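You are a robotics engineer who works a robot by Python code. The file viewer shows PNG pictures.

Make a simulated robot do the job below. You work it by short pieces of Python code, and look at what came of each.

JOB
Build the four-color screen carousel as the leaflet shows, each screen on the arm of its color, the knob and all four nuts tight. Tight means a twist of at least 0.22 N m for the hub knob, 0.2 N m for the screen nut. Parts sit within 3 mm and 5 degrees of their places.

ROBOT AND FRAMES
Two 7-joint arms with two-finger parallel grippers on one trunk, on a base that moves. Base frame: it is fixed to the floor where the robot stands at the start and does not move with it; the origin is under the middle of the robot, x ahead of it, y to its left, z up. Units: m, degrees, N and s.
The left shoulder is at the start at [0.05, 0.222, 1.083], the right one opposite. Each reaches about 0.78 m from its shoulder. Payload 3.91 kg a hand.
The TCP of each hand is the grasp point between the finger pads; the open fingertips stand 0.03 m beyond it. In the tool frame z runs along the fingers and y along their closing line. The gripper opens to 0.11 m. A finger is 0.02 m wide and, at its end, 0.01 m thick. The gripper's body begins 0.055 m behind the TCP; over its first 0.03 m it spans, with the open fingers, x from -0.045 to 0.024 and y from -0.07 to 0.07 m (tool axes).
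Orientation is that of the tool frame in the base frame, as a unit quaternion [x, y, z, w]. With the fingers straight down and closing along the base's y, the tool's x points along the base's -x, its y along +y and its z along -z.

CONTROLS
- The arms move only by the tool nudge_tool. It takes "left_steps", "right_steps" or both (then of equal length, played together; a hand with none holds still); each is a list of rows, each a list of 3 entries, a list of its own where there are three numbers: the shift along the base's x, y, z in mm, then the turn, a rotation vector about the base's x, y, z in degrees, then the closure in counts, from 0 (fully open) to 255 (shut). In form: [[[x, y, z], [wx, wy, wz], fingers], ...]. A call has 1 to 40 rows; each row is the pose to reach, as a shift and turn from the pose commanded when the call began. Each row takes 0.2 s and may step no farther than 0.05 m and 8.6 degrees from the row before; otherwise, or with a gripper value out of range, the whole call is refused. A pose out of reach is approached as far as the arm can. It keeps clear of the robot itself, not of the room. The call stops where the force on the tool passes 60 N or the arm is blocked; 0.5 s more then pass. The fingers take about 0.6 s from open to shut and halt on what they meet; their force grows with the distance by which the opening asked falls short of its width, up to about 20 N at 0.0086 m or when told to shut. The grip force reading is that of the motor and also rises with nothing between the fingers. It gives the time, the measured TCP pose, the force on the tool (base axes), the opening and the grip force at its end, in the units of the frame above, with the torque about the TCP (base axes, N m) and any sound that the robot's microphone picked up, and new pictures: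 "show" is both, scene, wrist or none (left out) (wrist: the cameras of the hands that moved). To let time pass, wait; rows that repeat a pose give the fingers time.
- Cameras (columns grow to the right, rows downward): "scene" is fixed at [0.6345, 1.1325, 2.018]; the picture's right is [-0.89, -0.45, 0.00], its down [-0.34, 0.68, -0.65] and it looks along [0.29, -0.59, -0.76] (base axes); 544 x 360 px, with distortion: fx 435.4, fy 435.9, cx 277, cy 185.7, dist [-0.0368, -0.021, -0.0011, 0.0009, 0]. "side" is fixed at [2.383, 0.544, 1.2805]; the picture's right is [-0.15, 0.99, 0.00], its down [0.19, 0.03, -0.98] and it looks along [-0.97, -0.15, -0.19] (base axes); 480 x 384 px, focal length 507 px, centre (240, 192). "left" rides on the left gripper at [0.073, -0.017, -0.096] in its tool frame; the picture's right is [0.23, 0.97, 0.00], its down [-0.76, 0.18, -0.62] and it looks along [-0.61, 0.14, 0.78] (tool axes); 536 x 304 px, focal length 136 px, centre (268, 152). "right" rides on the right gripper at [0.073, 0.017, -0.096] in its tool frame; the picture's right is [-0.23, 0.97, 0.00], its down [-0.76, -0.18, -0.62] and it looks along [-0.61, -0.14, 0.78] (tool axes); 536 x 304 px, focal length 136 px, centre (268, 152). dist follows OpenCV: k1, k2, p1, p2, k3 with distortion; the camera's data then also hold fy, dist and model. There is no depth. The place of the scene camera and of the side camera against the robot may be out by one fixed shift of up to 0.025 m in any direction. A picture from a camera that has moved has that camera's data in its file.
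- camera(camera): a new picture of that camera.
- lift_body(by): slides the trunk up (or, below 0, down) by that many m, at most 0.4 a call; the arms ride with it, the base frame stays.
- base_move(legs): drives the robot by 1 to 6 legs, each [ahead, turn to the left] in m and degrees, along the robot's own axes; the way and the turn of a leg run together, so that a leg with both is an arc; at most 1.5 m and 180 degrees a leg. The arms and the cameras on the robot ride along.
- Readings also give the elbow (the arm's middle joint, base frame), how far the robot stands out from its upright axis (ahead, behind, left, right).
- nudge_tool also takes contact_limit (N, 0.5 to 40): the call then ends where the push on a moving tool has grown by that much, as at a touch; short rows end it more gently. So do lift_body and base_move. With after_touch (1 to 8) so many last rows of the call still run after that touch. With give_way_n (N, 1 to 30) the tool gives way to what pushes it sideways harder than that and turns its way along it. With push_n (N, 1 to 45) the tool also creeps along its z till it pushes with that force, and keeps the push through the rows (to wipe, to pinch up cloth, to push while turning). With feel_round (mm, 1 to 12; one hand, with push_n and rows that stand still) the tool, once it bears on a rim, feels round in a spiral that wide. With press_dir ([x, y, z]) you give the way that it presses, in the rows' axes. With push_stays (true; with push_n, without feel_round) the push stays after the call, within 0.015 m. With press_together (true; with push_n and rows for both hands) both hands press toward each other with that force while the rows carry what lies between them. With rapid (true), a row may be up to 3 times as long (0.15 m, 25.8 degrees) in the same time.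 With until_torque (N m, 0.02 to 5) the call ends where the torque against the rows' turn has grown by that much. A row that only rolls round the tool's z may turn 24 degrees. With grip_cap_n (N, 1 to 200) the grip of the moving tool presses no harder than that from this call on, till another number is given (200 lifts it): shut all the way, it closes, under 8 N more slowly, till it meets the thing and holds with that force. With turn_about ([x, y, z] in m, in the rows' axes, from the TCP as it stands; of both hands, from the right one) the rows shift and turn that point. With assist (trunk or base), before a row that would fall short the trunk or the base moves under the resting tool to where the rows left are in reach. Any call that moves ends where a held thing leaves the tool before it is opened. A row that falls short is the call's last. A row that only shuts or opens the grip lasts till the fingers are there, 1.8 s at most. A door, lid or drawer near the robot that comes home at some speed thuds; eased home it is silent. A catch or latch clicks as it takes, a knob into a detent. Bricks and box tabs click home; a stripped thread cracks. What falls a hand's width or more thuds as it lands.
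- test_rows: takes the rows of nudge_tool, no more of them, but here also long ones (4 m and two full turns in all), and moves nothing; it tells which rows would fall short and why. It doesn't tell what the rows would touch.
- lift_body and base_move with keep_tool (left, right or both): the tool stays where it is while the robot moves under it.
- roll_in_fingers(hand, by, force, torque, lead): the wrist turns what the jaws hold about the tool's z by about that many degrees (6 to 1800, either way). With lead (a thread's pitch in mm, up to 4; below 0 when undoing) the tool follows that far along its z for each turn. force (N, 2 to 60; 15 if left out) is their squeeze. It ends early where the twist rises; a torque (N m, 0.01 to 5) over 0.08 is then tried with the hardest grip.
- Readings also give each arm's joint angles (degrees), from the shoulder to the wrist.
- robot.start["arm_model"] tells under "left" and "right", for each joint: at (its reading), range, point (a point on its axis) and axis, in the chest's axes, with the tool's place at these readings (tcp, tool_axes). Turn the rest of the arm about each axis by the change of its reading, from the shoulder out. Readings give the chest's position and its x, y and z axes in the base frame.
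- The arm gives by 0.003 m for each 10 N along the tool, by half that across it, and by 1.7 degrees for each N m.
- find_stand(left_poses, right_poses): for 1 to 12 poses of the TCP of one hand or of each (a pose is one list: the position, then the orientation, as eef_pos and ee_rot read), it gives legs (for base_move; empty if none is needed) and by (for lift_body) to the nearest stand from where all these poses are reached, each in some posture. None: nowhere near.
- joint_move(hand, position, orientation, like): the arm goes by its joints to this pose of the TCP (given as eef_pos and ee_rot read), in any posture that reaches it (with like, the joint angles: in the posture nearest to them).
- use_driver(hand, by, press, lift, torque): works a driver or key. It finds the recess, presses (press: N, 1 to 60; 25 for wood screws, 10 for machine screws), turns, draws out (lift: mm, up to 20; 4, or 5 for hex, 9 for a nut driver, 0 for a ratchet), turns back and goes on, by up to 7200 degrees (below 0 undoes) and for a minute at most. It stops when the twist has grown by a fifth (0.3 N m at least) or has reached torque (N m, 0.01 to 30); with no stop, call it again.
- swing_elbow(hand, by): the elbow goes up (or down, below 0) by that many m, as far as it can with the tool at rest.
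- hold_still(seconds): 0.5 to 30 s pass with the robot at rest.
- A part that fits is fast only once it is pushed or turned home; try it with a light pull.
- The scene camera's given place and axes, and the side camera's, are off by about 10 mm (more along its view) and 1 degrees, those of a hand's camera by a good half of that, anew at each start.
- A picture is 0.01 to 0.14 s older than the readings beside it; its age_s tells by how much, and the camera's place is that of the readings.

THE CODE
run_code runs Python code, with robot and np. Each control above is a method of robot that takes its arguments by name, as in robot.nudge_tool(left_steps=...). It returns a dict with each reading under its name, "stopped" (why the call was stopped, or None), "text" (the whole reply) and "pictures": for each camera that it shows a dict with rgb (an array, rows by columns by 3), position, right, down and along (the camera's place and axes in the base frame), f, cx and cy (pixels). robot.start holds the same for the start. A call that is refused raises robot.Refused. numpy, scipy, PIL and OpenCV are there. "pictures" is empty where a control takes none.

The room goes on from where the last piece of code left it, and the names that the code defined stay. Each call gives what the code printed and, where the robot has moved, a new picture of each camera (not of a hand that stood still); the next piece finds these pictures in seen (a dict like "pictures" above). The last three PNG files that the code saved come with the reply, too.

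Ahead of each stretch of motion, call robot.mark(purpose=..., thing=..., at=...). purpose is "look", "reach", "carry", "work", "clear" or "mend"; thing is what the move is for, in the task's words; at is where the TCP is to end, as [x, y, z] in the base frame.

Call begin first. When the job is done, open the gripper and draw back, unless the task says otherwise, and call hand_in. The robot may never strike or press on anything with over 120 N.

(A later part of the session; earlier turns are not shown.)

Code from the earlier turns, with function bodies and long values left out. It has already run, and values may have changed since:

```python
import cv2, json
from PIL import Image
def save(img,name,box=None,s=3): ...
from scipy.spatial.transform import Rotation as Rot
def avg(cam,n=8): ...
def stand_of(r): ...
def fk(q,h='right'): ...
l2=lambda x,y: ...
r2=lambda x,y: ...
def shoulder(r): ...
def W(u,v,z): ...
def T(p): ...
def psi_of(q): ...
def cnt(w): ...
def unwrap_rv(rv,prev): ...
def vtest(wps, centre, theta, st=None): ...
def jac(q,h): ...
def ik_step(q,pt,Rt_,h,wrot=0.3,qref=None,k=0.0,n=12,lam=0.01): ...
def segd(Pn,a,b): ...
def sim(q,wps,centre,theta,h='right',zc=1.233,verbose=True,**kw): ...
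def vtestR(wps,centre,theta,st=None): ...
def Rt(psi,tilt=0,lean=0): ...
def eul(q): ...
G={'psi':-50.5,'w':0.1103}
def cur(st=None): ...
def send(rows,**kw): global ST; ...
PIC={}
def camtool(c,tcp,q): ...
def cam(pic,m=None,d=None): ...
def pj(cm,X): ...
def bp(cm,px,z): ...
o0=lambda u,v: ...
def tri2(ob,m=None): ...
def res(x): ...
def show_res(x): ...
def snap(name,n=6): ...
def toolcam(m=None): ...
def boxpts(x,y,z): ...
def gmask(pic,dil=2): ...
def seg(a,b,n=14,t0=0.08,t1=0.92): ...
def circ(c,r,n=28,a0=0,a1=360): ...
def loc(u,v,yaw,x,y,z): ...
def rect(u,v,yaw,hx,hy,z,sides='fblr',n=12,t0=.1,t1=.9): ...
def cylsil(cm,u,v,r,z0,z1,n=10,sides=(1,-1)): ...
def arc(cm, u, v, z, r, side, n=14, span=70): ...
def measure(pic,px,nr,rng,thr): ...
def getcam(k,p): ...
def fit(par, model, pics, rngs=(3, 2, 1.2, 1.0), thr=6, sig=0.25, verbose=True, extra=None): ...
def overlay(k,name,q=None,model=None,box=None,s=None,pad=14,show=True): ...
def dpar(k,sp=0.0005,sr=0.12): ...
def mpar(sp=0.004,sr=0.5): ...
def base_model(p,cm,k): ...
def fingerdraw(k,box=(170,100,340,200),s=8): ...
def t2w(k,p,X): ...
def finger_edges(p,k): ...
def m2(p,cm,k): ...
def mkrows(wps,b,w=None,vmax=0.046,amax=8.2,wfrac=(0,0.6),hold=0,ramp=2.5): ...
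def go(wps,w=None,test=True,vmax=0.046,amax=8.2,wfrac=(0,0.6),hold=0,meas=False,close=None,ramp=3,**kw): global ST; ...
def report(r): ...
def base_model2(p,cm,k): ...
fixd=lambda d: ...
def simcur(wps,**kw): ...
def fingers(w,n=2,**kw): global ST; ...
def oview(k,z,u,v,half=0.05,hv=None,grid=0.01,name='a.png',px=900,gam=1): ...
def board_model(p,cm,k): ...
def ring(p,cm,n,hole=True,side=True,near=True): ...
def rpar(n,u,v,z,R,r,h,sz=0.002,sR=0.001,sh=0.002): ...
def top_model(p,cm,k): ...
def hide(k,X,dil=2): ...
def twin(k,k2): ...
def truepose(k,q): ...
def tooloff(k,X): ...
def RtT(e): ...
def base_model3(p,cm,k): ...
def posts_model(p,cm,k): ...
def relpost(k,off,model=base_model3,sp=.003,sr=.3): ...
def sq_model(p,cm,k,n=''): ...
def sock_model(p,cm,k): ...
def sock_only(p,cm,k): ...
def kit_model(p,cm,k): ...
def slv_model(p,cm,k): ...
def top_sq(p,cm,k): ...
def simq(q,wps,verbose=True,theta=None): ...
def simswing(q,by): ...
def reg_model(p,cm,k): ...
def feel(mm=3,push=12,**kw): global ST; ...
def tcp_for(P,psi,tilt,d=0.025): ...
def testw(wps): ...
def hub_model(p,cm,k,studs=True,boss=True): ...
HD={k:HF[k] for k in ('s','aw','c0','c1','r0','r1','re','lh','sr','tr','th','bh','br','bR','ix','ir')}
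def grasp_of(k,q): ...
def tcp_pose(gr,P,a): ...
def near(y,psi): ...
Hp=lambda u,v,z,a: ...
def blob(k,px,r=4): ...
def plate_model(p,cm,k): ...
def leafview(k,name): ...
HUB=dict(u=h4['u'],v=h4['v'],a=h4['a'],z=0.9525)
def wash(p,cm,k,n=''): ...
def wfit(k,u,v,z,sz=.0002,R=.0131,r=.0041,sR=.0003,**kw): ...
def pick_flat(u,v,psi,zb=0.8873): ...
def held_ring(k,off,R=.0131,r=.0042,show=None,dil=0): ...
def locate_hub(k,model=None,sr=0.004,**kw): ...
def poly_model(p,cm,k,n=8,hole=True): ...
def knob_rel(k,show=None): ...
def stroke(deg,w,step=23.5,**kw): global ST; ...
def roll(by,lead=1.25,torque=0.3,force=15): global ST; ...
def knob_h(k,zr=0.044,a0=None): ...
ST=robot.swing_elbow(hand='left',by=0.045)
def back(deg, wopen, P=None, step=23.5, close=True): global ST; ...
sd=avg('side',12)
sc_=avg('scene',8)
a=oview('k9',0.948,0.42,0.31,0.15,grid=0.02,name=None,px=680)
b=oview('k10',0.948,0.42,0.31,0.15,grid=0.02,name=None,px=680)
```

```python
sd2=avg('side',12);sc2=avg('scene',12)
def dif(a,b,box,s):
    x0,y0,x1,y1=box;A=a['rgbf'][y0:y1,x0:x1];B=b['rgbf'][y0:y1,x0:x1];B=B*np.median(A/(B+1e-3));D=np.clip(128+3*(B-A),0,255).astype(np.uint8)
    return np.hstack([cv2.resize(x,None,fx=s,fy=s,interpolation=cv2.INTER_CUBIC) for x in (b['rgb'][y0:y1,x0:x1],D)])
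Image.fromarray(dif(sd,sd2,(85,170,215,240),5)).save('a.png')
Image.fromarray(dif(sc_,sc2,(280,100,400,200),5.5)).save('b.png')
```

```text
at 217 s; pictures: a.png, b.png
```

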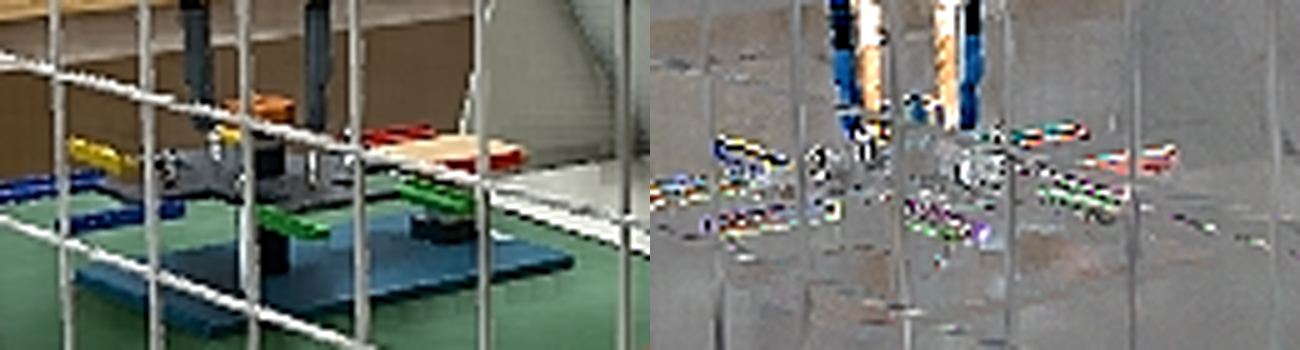

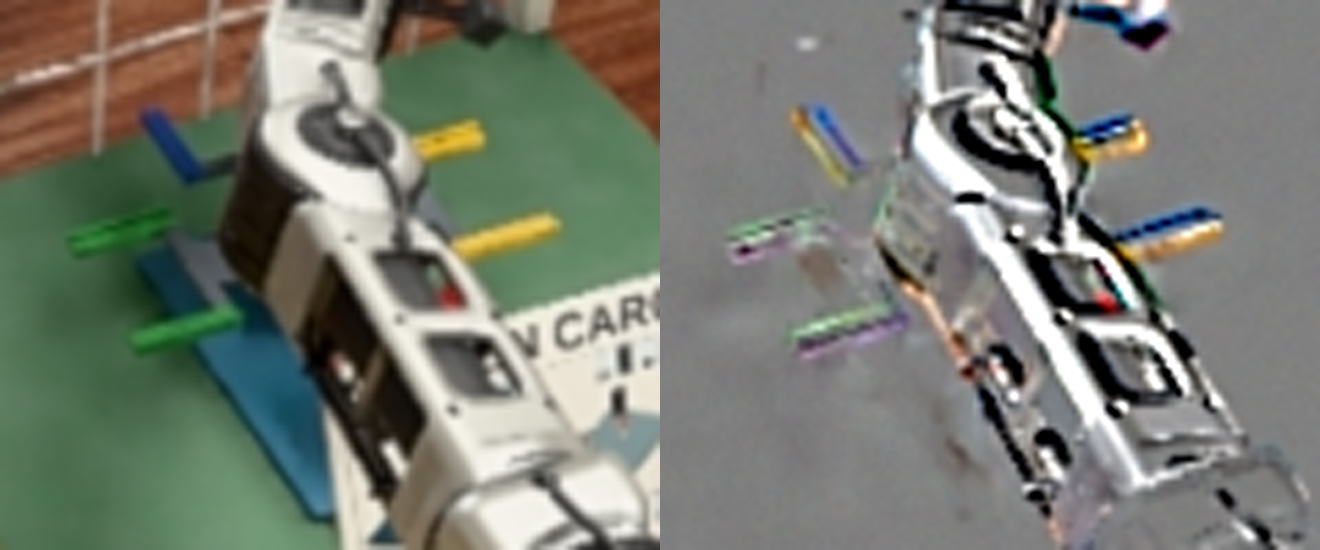

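```python
back(129.3-cur()[3],0.05,P=(0.4884,0.3055,1.0095))
stroke(140,0.0,step=5,until_torque=0.3)
print(ST['text'])
```

```text
t 219.4 pose [0.4884 0.3059 1.0073] [129.44   0.24  -0.09] F [-1.   0.2  0.6] M [-0.002  0.036 -0.02 ] open 0.0364 grip 20.2
   q [90.3, 45.8, -102.6, 36.3, -79.9, 82.9, -10.4] elbow [0.256 0.472 1.231] chest z 1.2345
   > left_mean force: [-0.39, -0.11, -0.25]
t 220.4 pose [0.4884 0.3059 1.0073] [126.77   0.16   0.  ] F [-0.2 -0.3  0.8] M [ 0.    0.   -0.15] open 0.0364 grip 19.8
   q [90.2, 45.9, -102.3, 36.3, -80.1, 83.0, -13.0] elbow [0.256 0.472 1.231] chest z 1.2345
   > stopped in row 3 (left hand): the torque grew by the amount asked; the commanded pose is now the measured one
   turned 2.7 dz mm 0.0
clock: 220.4
left_eef_pos: [0.9577, 0.0063, 1.0073]
left_ee_rot: [-0.703, 0.712, 0.001, 0.001]
left_force: [-0.3, -0.1, 0.8]
left_ft_torque: [0.0, 0.0, -0.15]
left_opening: 0.0364
left_grip_force: 19.8
left_joint angles: [90.2, 45.9, -102.3, 36.3, -80.1, 83.0, -13.0]
left_elbow: [0.8744, 0.2799, 1.2311]
right_eef_pos: [0.3121, 0.2214, 1.3728]
right_ee_rot: [0.693, 0.721, 0.0, 0.001]
right_force: [0.0, 0.6, 0.9]
right_ft_torque: [0.02, -0.01, 0.0]
right_opening: 0.1102
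right_grip_force: 0.1
right_joint angles: [139.7, 36.0, -87.3, 94.8, -43.6, 115.0, -109.2]
right_elbow: [0.0742, 0.3091, 1.4265]
left joints allow a turn about the tool's z of: [160.0, -180.0]
trunk travel left (down, up): [-0.476, 0.007]
robot x, y, heading: [0.446, 0.5361, -88.0]
stands out: [0.651, 0.293, 0.549, 0.443]
chest position: [0.4438, 0.5376, 1.2345]
chest axes: [[0.0383, -0.9993, -0.0001], [0.9993, 0.0383, 0.0001], [-0.0001, -0.0001, 1.0]]
stops so far: 1
stopped in row 3 (left hand): the torque grew by the amount asked; the commanded pose is now the measured one
at 220 s; pictures: scene, left, side
```

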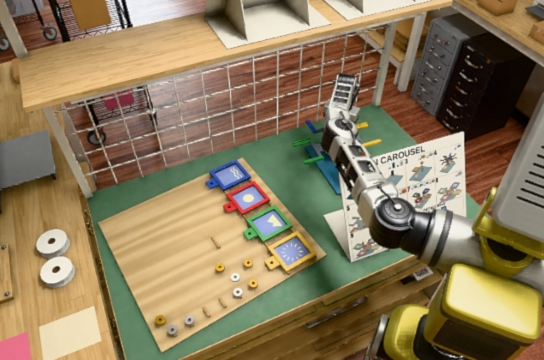

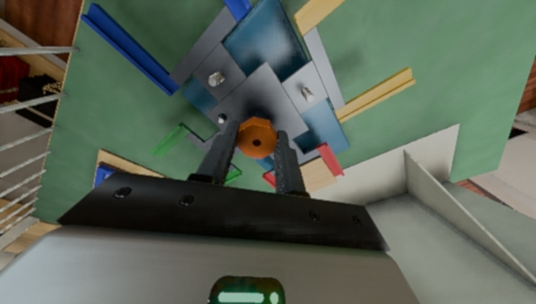

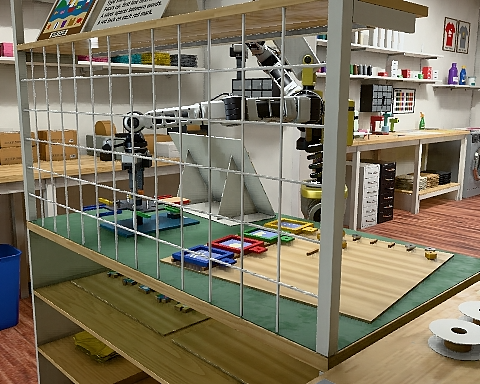

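```python
def lean_on(deg,n=4,hold=2):
    global ST
    c0=cur();q0=ST['left_joint angles'][6]
    rows=[[[0,0,0],[0,0,-deg*(i+1)/n],255] for i in range(n)];rows+=[rows[-1]]*hold
    ST=robot.nudge_tool(left_steps=rows);G['psi']=c0[3]+(ST['left_joint angles'][6]-q0);G['cmd']=cur();report(ST);print('   turned',round(c0[3]-cur()[3],1))
snap('k11')
lean_on(4)
snap('k12')
for k in ['k11','k12']:
    hide(k,t2w(k,{},np.array([[.021*np.cos(a),.021*np.sin(a),z] for a in np.linspace(0,6.28,16) for z in (.014,.03)])),1)
HUB['a']=-4.0
for k in ['k11','k12']: knob_h(k,.042)
```

```text
t 221.6 pose [0.4884 0.3059 1.0073] [123.45  -0.     0.  ] F [ 0.2 -0.5  0. ] M [-0.013 -0.048  0.31 ] open 0.0364 grip 20.0
   q [90.1, 45.8, -102.1, 36.2, -80.2, 83.1, -16.5] elbow [0.256 0.472 1.231] chest z 1.2345
   > left_mean force: [-0.43, -0.04, -0.11]
   turned 3.3
k11 hub [ 0.4885  0.3061  0.9514 -3.9886] knob top over hub mm 42.51 a 35.6 off [ 0.0001 -0.0003  0.0134]
k12 hub [ 0.4887  0.306   0.9515 -4.2518] knob top over hub mm 42.46 a 33.7 off [ 0.0002 -0.0004  0.0134]
at 222 s; pictures: scene, left, side
```

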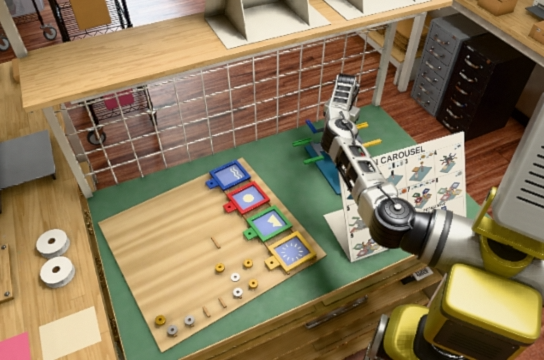

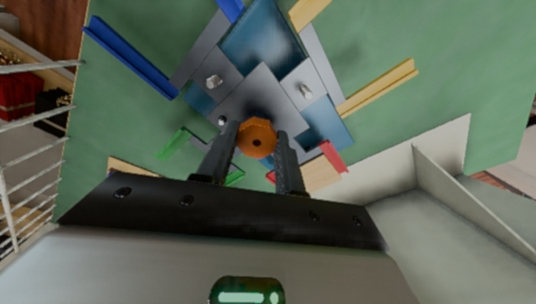

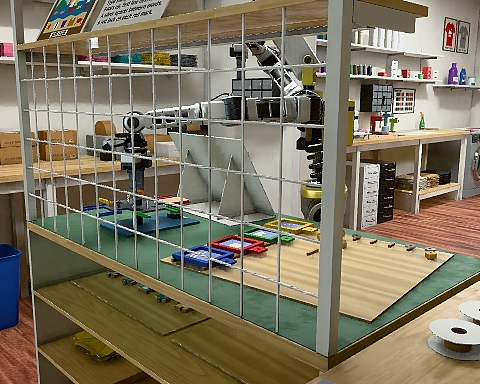

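```python
save(PIC['t2']['rgb'],'a.png',s=2.5);save(PIC['b0']['rgb'],'b.png',s=2.5)
ims=[oview(k,0.91,0.36,0.69,0.25,0.1,grid=0.02,name=None,px=900) for k in ['t2','g0','b0']]
Image.fromarray(np.hstack(ims)).save('c.png')
```

```text
at 222 s; pictures: a.png, b.png, c.png
```

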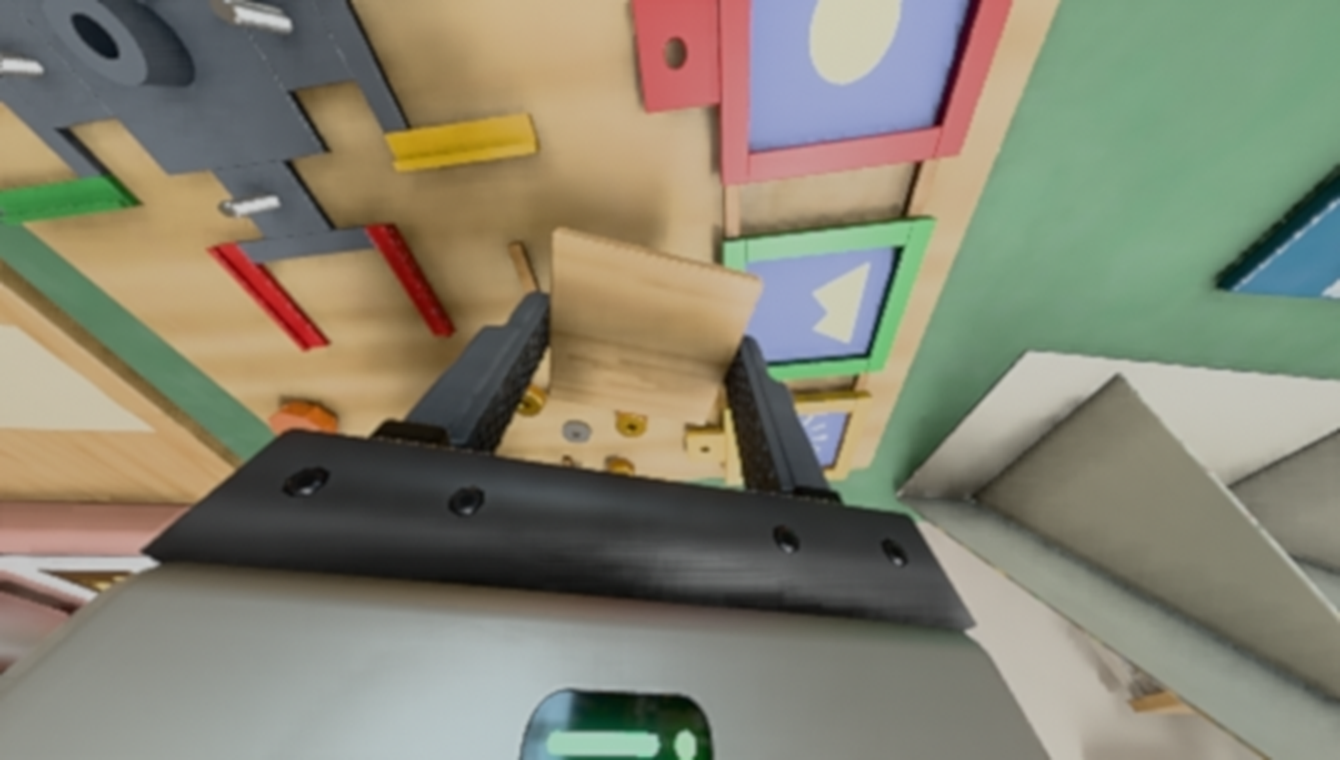

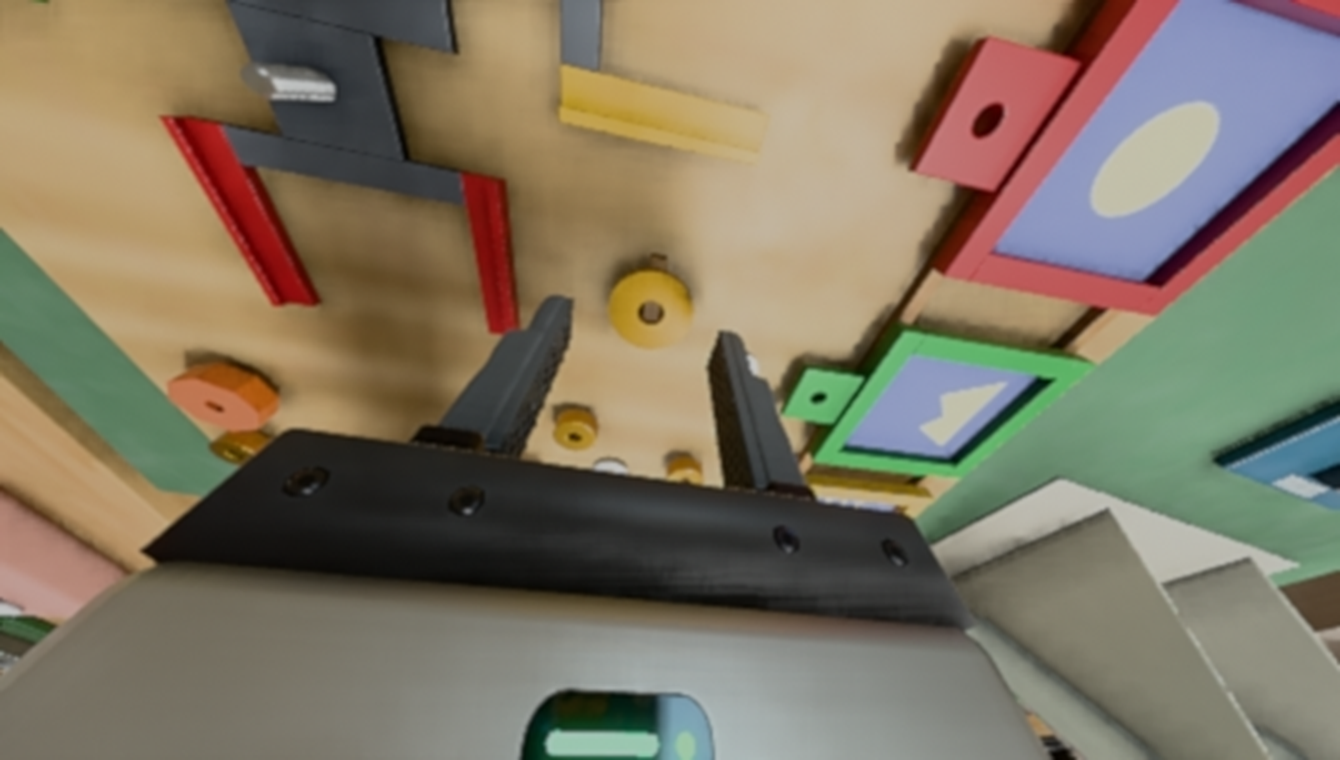

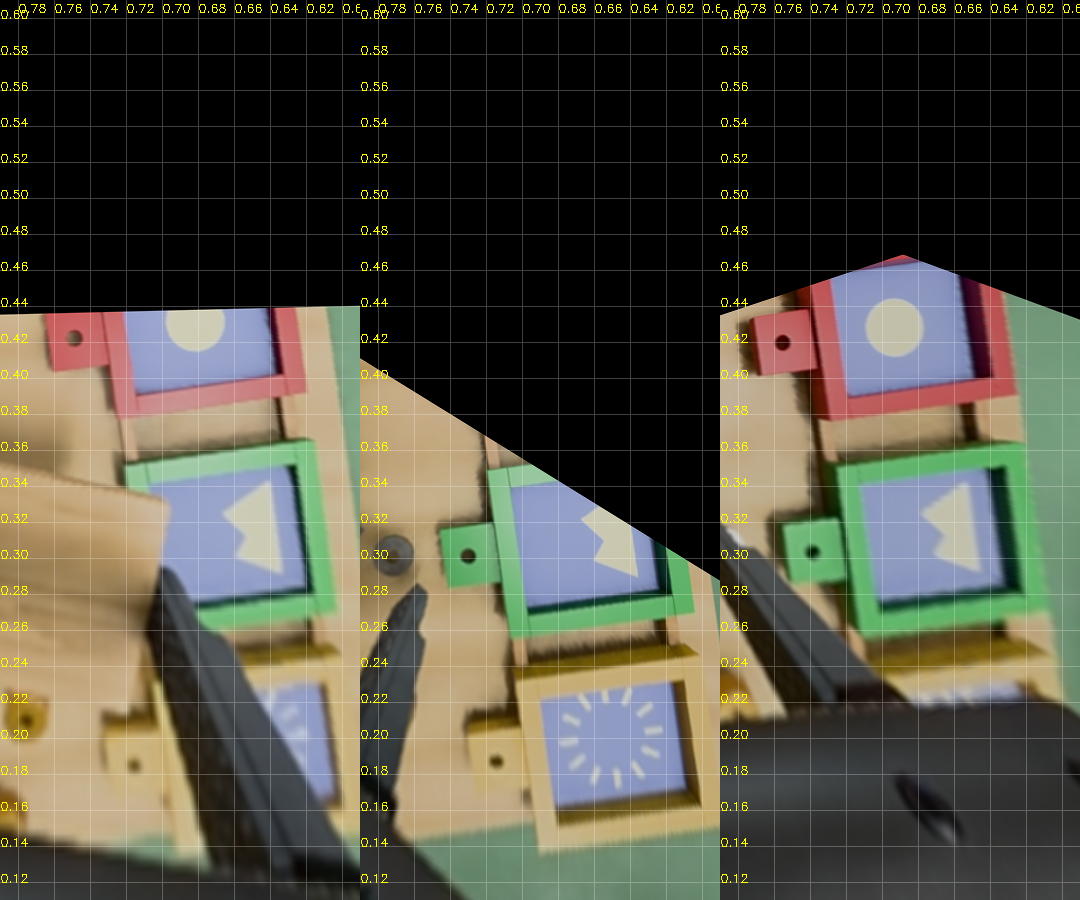

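```python
SD=dict(x0=.017,x1=.127,hw=.05,bw=.012,H=.011,tx=-.015,tw=.018,th=.005,hr=.0045,zm=.002)
def scr_model(p,cm,k,n='',inner=True,low=True):
    u,v,a,z=[p[n+x] for x in('u','v','a','z')];x0,x1,hw,bw,H,tx,tw,th,hr,zm=[p[x] for x in('x0','x1','hw','bw','H','tx','tw','th','hr','zm')]
    C=lambda x,y,dz:loc(u,v,a,x,y,z+dz);key='srel'+n
    if key not in PIC[k]: PIC[k][key]=loc(0,0,-a,cm[0][0]-u,cm[0][1]-v,0)
    rx,ry,_=PIC[k][key];E=[]
    def wall(A,B,vis,z1,z0,nn=10,bot=True):
        if vis<0 or vis>0.02: E.append(seg(C(*A,z1),C(*B,z1),nn))
        if vis>0.02 and bot: E.append(seg(C(*A,z0),C(*B,z0),nn))
    wall((x1,-hw),(x1,hw),rx-.127,H,0,bot=low)
    wall((x0,-hw),(x0,hw),.017-rx,H,0,bot=False)
    for s in(1,-1):
        wall((x0,s*hw),(x1,s*hw),s*ry-.05,H,0,bot=low)
        if inner: wall((x0+bw,s*(hw-bw)),(x1-bw,s*(hw-bw)),.038-s*ry,H,zm)
        if rx<.04: wall((tx,s*tw),(x0-.004,s*tw),s*ry-.018,th,0,5,bot=low)
    if inner:
        wall((x1-bw,-hw+bw),(x1-bw,hw-bw),.115-rx,H,zm);wall((x0+bw,-hw+bw),(x0+bw,hw-bw),rx-.029,H,zm)
    wall((tx,-tw),(tx,tw),-.015-rx,th,0,6,bot=low)
    E.append(circ(C(0,0,th),hr,12))
    if n+'rx' in p:
        Rh=Rot.from_rotvec([p[n+'rx'],p[n+'ry'],0]);o=np.array([u,v,z]);E=[(o+Rh.apply(e[0]-o),o+Rh.apply(e[1]-o)) for e in E]
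    return E
for k in ['g0','g1','b0','b1','t2']: twin(k,'S'+k)
hide('St2',t2w('t2',{},boxpts((-.037,.037),(-.037,.037),(.005,.06))),1)
vis={'Sg0':['g','y'],'Sg1':['g','y'],'Sb0':['g','r'],'Sb1':['g','r'],'St2':['g','r']}
def allscr(p,cm,k): return sum([scr_model(p,cm,k,n) for n in vis[k]],[])
par={k:(v,.002) for k,v in SD.items()}
for n,(u_,v_) in dict(g=(0.297,0.7295),y=(0.174,0.712),r=(0.42,0.747)).items(): par.update({n+'u':(u_,.004),n+'v':(v_,.004),n+'a':(-82.5,1.5),n+'z':(.8955,.003)})
for k in vis: par.update(dpar(k,.0008,.2))
q=fit(par,allscr,list(vis),rngs=(5,4,3,2,1.2,1),thr=5)
overlay('Sg0','a.png');overlay('Sb0','b.png');overlay('St2','c.png')
```

```text
x0=0.0179(0.0001)  x1=0.1281(0.0006)  hw=0.0502(0.0002)  bw=0.0120(0.0001)  H=0.0041(0.0001)  tx=-0.0151(0.0001)  tw=0.0181(0.0001)  th=0.0001(0.0001)  hr=0.0045(0.0000)  zm=-0.0033(0.0001)  gu=0.2970(0.0005)  gv=0.7304(0.0004)  ga=-81.9923(0.1010)  gz=0.8990(0.0007)  yu=0.1729(0.0010)  yv=0.7133(0.0005)  ya=-82.1157(0.1247)  yz=0.8990(0.0007)  ru=0.4229(0.0004)  rv=0.7478(0.0004)  ra=-81.8285(0.0977)  rz=0.8988(0.0007)
   Sg0 n 194 / 246 med|e| 0.15 [np.float64(0.49), np.float64(0.49), np.float64(0.64), np.float64(-0.02), np.float64(-0.12), np.float64(-0.12)]
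   Sg1 n 187 / 246 med|e| 0.14 [np.float64(-0.17), np.float64(-0.78), np.float64(-0.9), np.float64(0.16), np.float64(-0.0), np.float64(0.0)]
   Sb0 n 234 / 293 med|e| 0.16 [np.float64(0.36), np.float64(0.47), np.float64(0.39), np.float64(0.12), np.float64(-0.18), np.float64(0.1)]
   Sb1 n 215 / 293 med|e| 0.13 [np.float64(-0.7), np.float64(0.27), np.float64(-0.22), np.float64(-0.05), np.float64(-0.22), np.float64(-0.01)]
   St2 n 154 / 281 med|e| 0.15 [np.float64(-0.06), np.float64(-0.57), np.float64(-0.64), np.float64(-0.08), np.float64(-0.01), np.float64(-0.01)]
at 222 s; pictures: a.png, b.png, c.png
```

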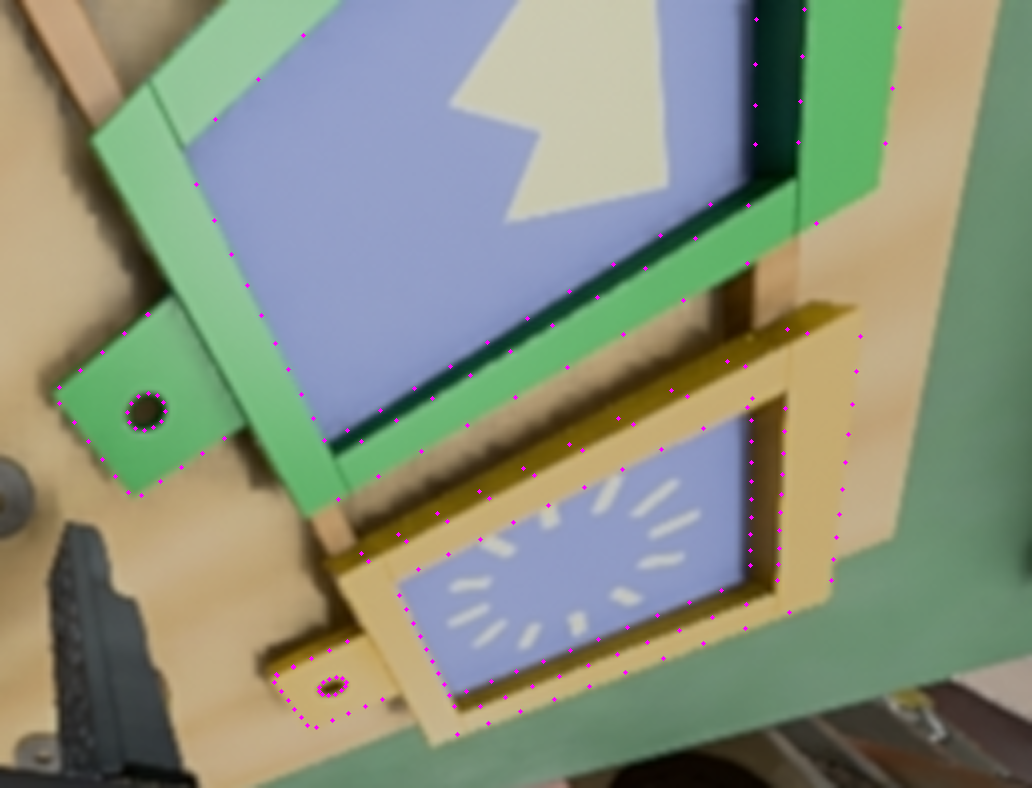

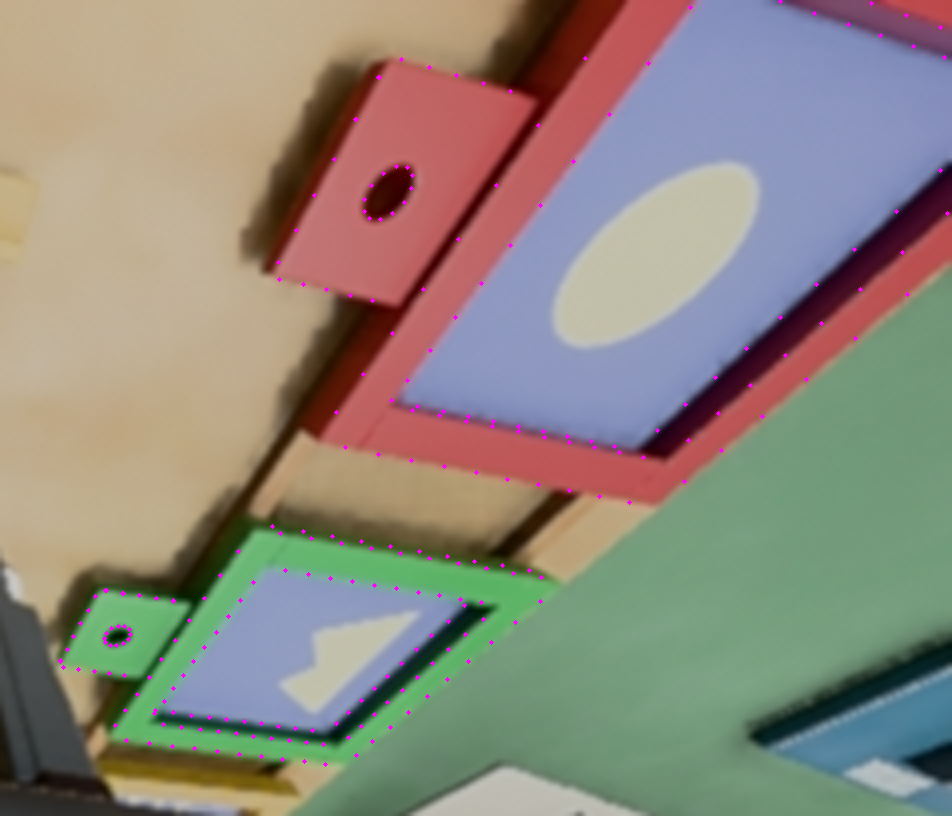

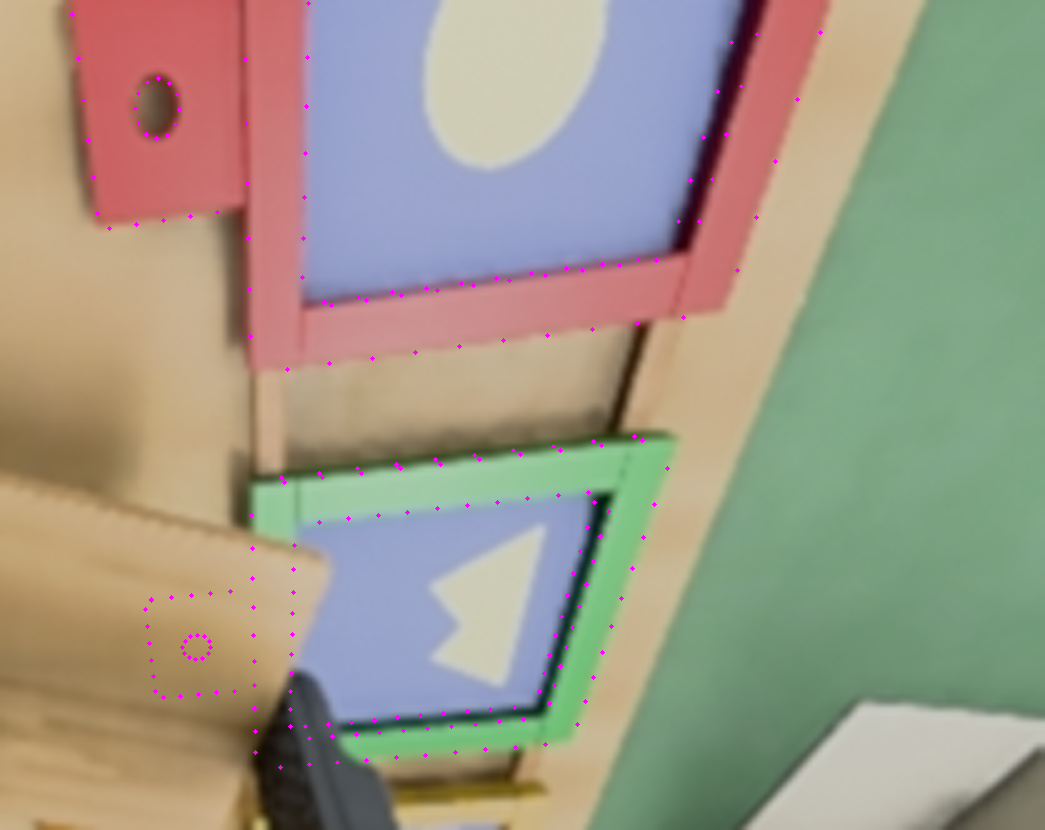

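```python
SD=dict(x0=.018,x1=.128,hw=.05,bw=.012,H=.008,tx=-.015,tw=.018,th=.004,hr=.0045,zm=.0006)
SCR=dict(y=(0.1729,0.7133,-82.1),g=(0.2970,0.7304,-82.0),r=(0.4229,0.7478,-81.9),b=(0.5478,0.7652,-82.0));SZ=0.8951
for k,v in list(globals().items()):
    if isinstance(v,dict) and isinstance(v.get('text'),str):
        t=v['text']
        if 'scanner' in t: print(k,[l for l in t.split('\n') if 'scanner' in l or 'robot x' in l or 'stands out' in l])
print([l for l in robot.start['text'].split('\n') if 'stands out' in l or 'robot x' in l])
rr=avg('right',6);save(rr['rgb'],'a.png',s=2.5)
print(T(rr['position']))
sd=avg('side',6);save(sd['rgb'],'b.png',s=2.5)
```

```text
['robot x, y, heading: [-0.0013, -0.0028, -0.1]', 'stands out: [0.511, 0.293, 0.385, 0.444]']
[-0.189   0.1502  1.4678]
at 222 s; pictures: a.png, b.png
```

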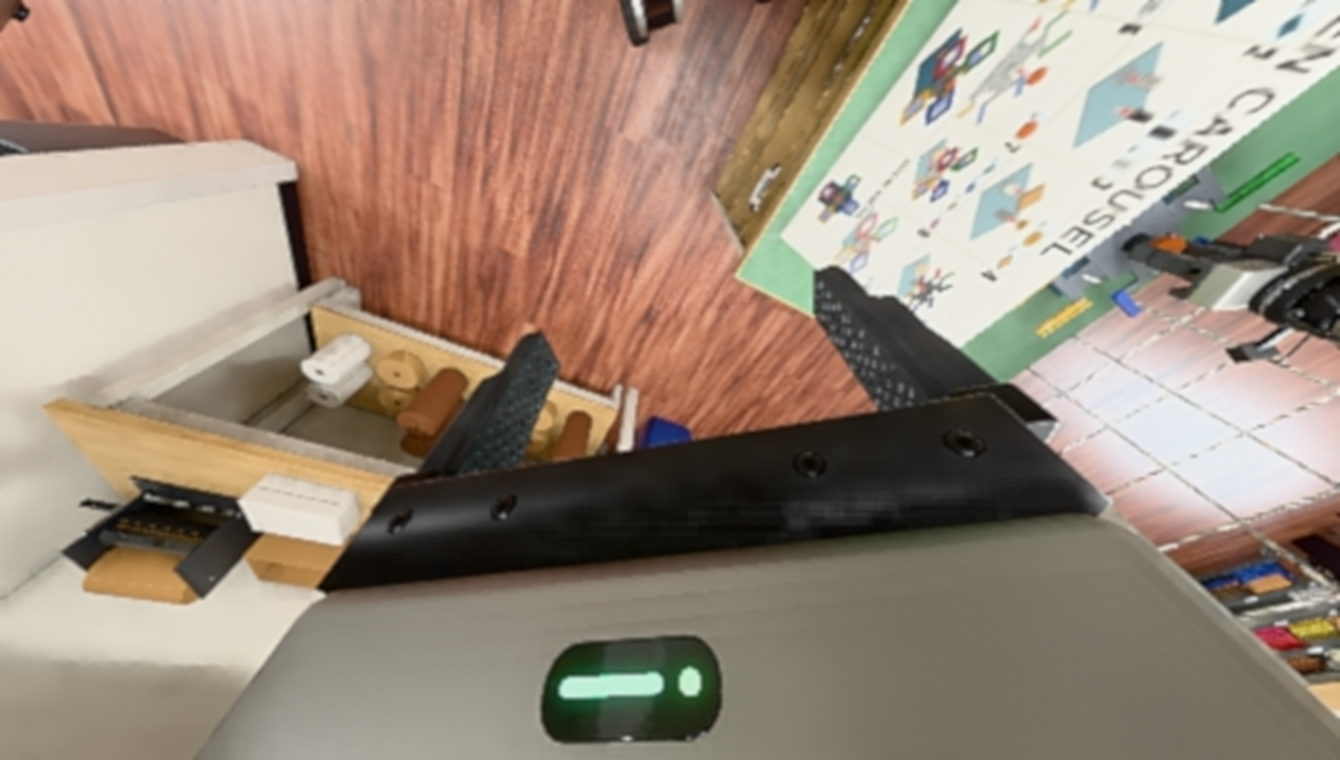

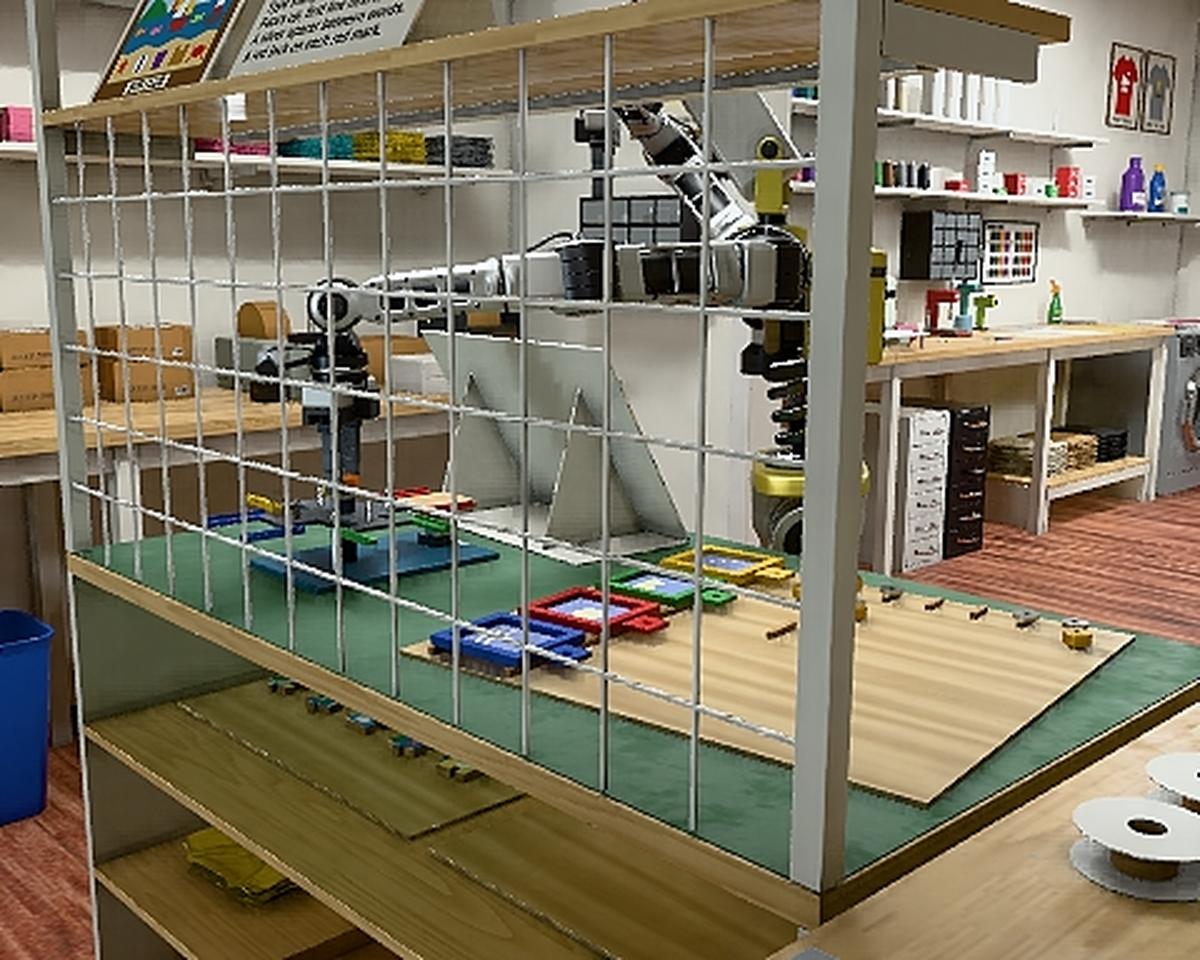

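```python
a=oview('k0',0.88,0.0,1.1,0.5,grid=0.1,name=None,px=660);b=oview('k0',0.0,-0.3,1.0,0.7,grid=0.1,name=None,px=660)
Image.fromarray(np.hstack([a,b])).save('a.png');save(PIC['k0']['rgb'],'b.png',s=2.5)
save(robot.start['pictures']['scene']['rgb'],'c.png',s=2.5)
```

```text
at 222 s; pictures: a.png, b.png, c.png
```

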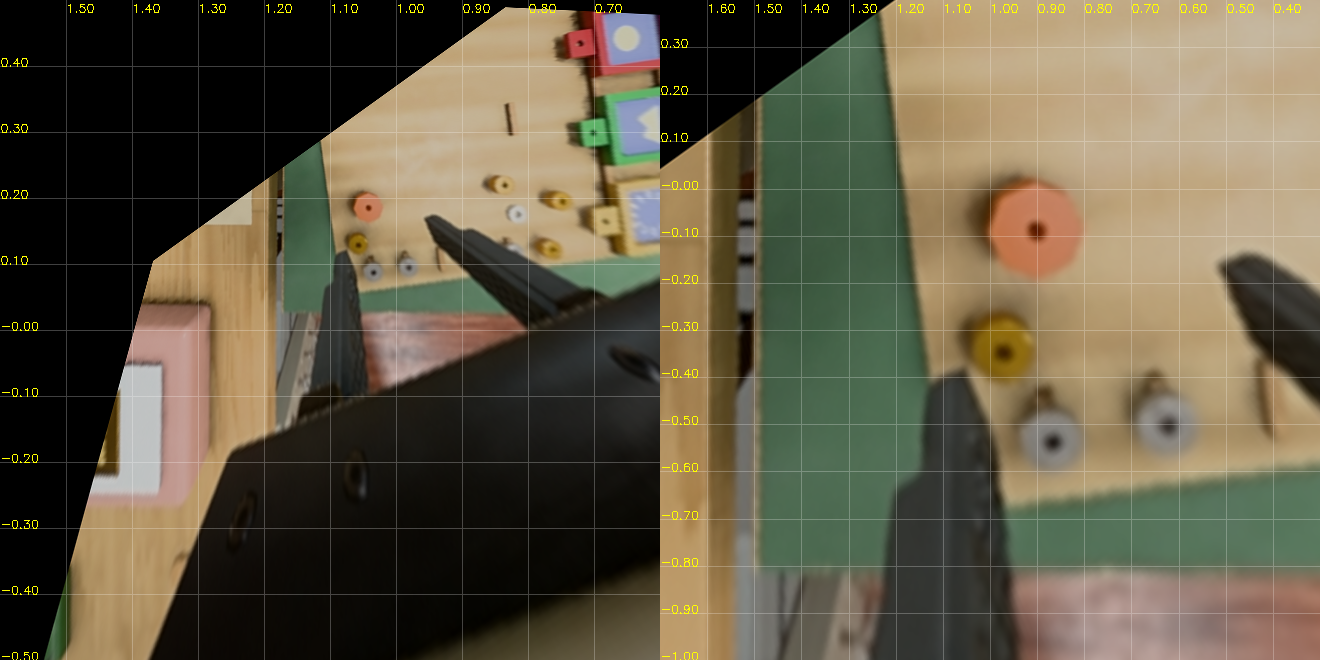

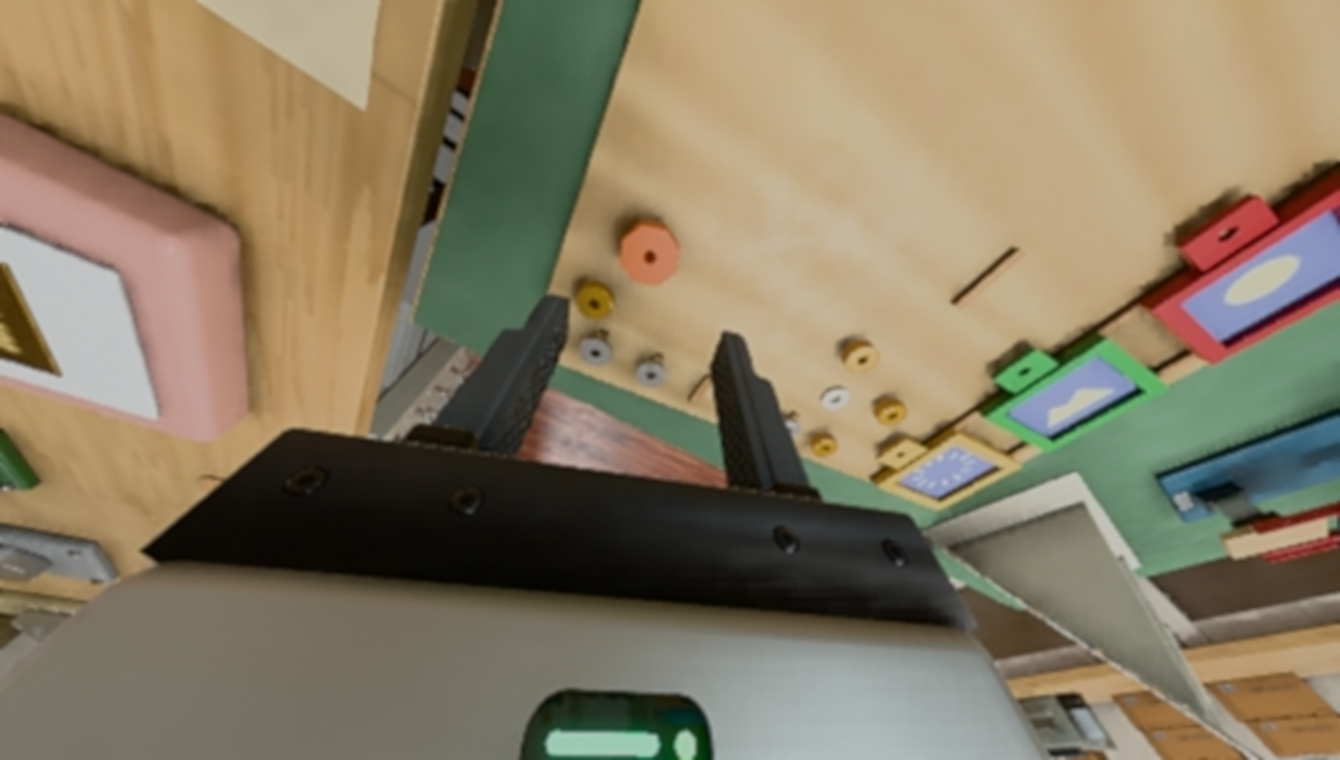

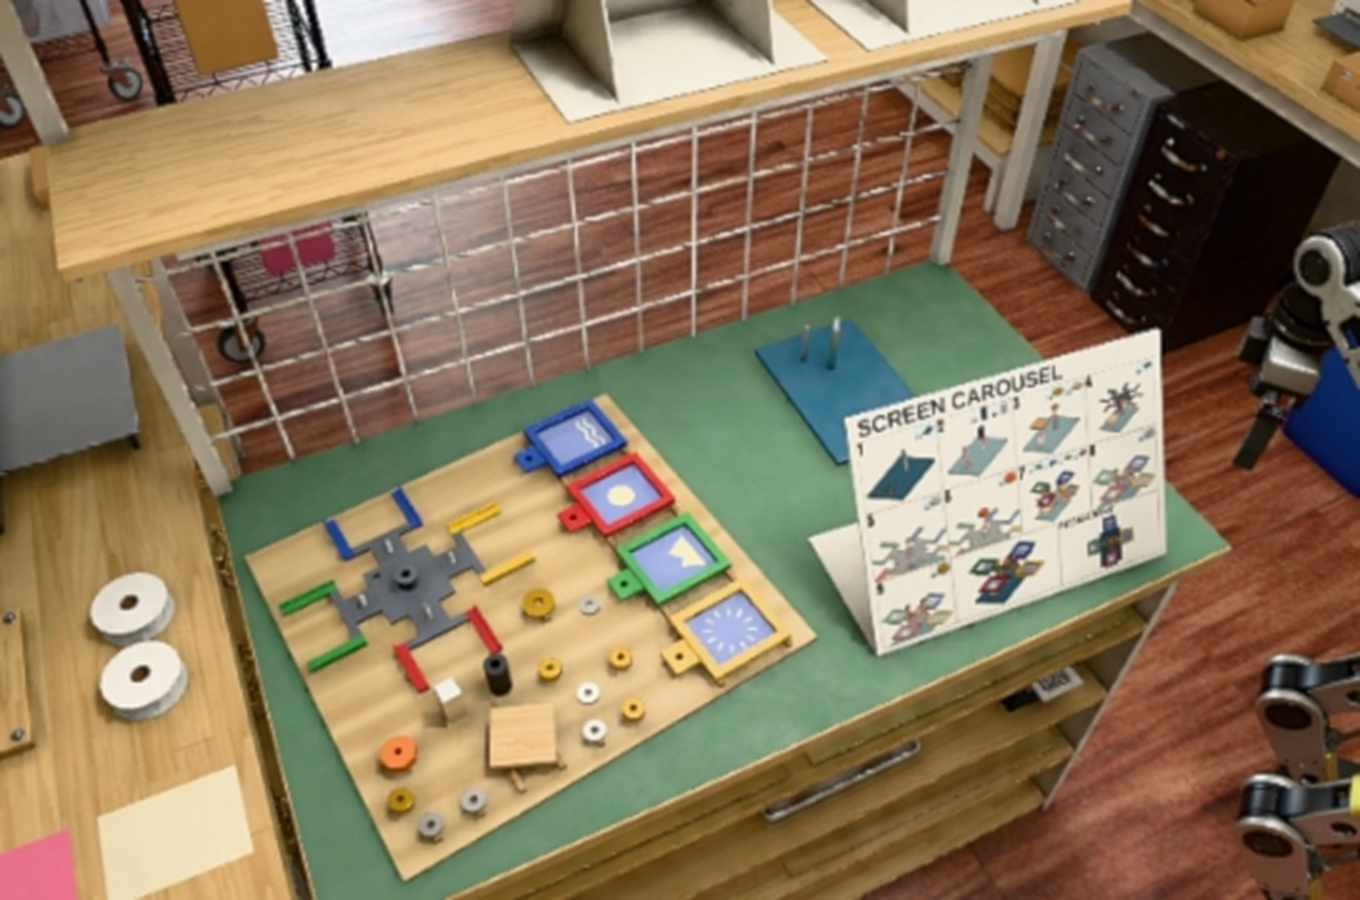

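```python
HUB.update(u=.4886,v=.3059,a=-4.1,z=.952)
def stud(n,H=None):
    H=H or HUB;A=H['a']+dict(b=0,g=90,r=180,y=-90)[n];return loc(H['u'],H['v'],A,.06,0,H['z']),A
for n in 'bgry': print(n,stud(n))
c=cur()
q=simcur([(c[0],c[1],1.04,123),(0.41,0.52,1.03,110),(0.297,0.7304,0.95,98),(0.297,0.7304,0.925,98)]);print()
q=simq(q,[(0.297,0.7304,0.97,98),(0.39,0.60,1.02,180),(0.493,0.366,1.02,266),(0.493,0.366,0.982,266),(0.493,0.366,1.03,266),(0.46,0.55,1.02,180),(0.4229,0.7478,0.95,98),(0.4229,0.7478,0.925,98),(0.4229,0.7478,0.97,98),(0.43,0.55,1.03,50),(0.429,0.31,1.02,-4),(0.429,0.31,0.982,-4)])
```

```text
b (array([0.5484, 0.3016, 0.952 ]), -4.1)
g (array([0.4929, 0.3657, 0.952 ]), 85.9)
r (array([0.4288, 0.3102, 0.952 ]), 175.9)
y (array([0.4843, 0.2461, 0.952 ]), -94.1)
(0.488, 0.306, 1.04, 123.0, 0.0) [  94.   46. -102.   37.  -81.   86.  -17.] err 0.000 0.0 elbow [0.256 0.477 1.245] clear 0.101
(0.41, 0.52, 1.03, 110.0, 0.0) [ 101.   94. -103.   88.  -91.   88.  -26.] err 0.000 0.0 elbow [0.19  0.707 1.23 ] clear 0.106
(0.297, 0.73, 0.95, 98.0, 0.0) [  97.  132. -109.   99.  -97.   77.  -62.] err 0.000 0.0 elbow [0.027 0.807 1.207] clear 0.167
(0.297, 0.73, 0.925, 98.0, 0.0) [  98.  131. -114.   98.  -98.   73.  -62.] err 0.000 0.0 elbow [0.032 0.805 1.201] clear 0.257

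(0.297, 0.73, 0.97, 98.0, 0.0) [  95.  132. -105.  101.  -96.   80.  -62.] err 0.000 0.0 elbow [0.024 0.808 1.212] clear 0.256
(0.39, 0.6, 1.02, 180.0, 0.0) [ 100.  106. -102.   91.  -93.   88.   36.] err 0.000 0.0 elbow [0.144 0.752 1.219] clear 0.196
(0.493, 0.366, 1.02, 266.0, 0.0) [  94.   57. -105.   46.  -80.   83.  125.] err 0.000 0.0 elbow [0.258 0.531 1.242] clear 0.109
(0.493, 0.366, 0.982, 266.0, 0.0) [  89.   56. -105.   45.  -79.   78.  124.] err 0.000 0.0 elbow [0.259 0.526 1.226] clear 0.094
(0.493, 0.366, 1.03, 266.0, 0.0) [  95.   57. -105.   47.  -80.   84.  125.] err 0.000 0.0 elbow [0.258 0.532 1.246] clear 0.104
(0.46, 0.55, 1.02, 180.0, 0.0) [ 100.   89. -105.   71.  -88.   85.   32.] err 0.000 0.0 elbow [0.206 0.686 1.234] clear 0.117
(0.423, 0.748, 0.95, 98.0, 0.0) [  98.  106. -115.   61.  -83.   74.  -77.] err 0.000 0.0 elbow [0.145 0.751 1.218] clear 0.190
(0.423, 0.748, 0.925, 98.0, 0.0) [  99.  104. -122.   59.  -79.   69.  -78.] err 0.000 0.0 elbow [0.152 0.745 1.216] clear 0.242
(0.423, 0.748, 0.97, 98.0, 0.0) [  97.  107. -109.   62.  -86.   78.  -77.] err 0.000 0.0 elbow [0.14  0.755 1.219] clear 0.247
(0.43, 0.55, 1.03, 50.0, 0.0) [  98.   94. -100.   81.  -90.   88.  -93.] err 0.000 0.0 elbow [0.189 0.709 1.23 ] clear 0.185
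(0.429, 0.31, 1.02, -4.0, 0.0) [  94.   59. -101.   66.  -85.   83. -127.] err 0.000 0.0 elbow [0.258 0.54  1.242] clear 0.110
(0.429, 0.31, 0.982, -4.0, 0.0) [  89.   58. -102.   65.  -85.   78. -127.] err 0.000 0.0 elbow [0.258 0.536 1.228] clear 0.095
at 222 s; pictures: none, as the robot has not moved
```

```python
robot.mark(purpose='clear',thing='hub knob',at=list(W(0.4884,0.3059,1.04)))
fingers(0.052);G['cmd']=cur();c=cur()
robot.mark(purpose='reach',thing='green screen',at=list(W(0.297,0.7304,0.925)))
r=go([(c[0],c[1],1.034,123),(0.475,0.36,1.045,120),(0.41,0.52,1.03,110),(0.31,0.71,0.975,99),(0.297,0.7304,0.948,98)])
snap('G0');save(PIC['G0']['rgb'],'a.png',s=2.5)
def scr_fit(k,g,sr=0.003,**kw):
    PIC[k].pop('srel',None)
    return fit(dict(u=(g[0],.003),v=(g[1],.003),a=(g[2],1.5),z=(g[3],.002),rx=(0,sr),ry=(0,sr),**fixd(SD)),lambda p,cm,k:scr_model(p,cm,k,low=False),[k],**{'thr':5,'rngs':(4,3,2,1.2,1),**kw})
q=scr_fit('G0',SCR['g']+(SZ,));overlay('G0','b.png')
```

```text
t 222.2 pose [0.4885 0.3058 1.0072] [123.04   0.16   0.01] F [ 0.7 -0.1  0.1] M [-0.006  0.008 -0.03 ] open 0.0512 grip 0.0
   q [90.1, 45.8, -102.1, 36.2, -80.2, 83.1, -16.9] elbow [0.256 0.472 1.231] chest z 1.2345
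   > left_mean force: [-0.27, 0.27, -0.12]
t 225.2 pose [0.2977 0.7316 0.9492] [98.17 -0.16 -0.04] F [-0.1 -1.1 -0.4] M [-0.01 -0.02  0.01] open 0.0512 grip 0.1
   q [99.5, 132.4, -109.4, 99.4, -98.3, 78.9, -62.7] elbow [0.022 0.807 1.198] chest z 1.2348
   err mm [0.7 1.2 1.2] rows 13
u=0.2973(0.0001)  v=0.7304(0.0001)  a=-82.1502(0.0723)  z=0.8957(0.0002)  rx=0.0015(0.0022)  ry=-0.0002(0.0027)
   G0 n 95 / 138 med|e| 0.08
at 225 s; pictures: scene, left, side, a.png, b.png
```

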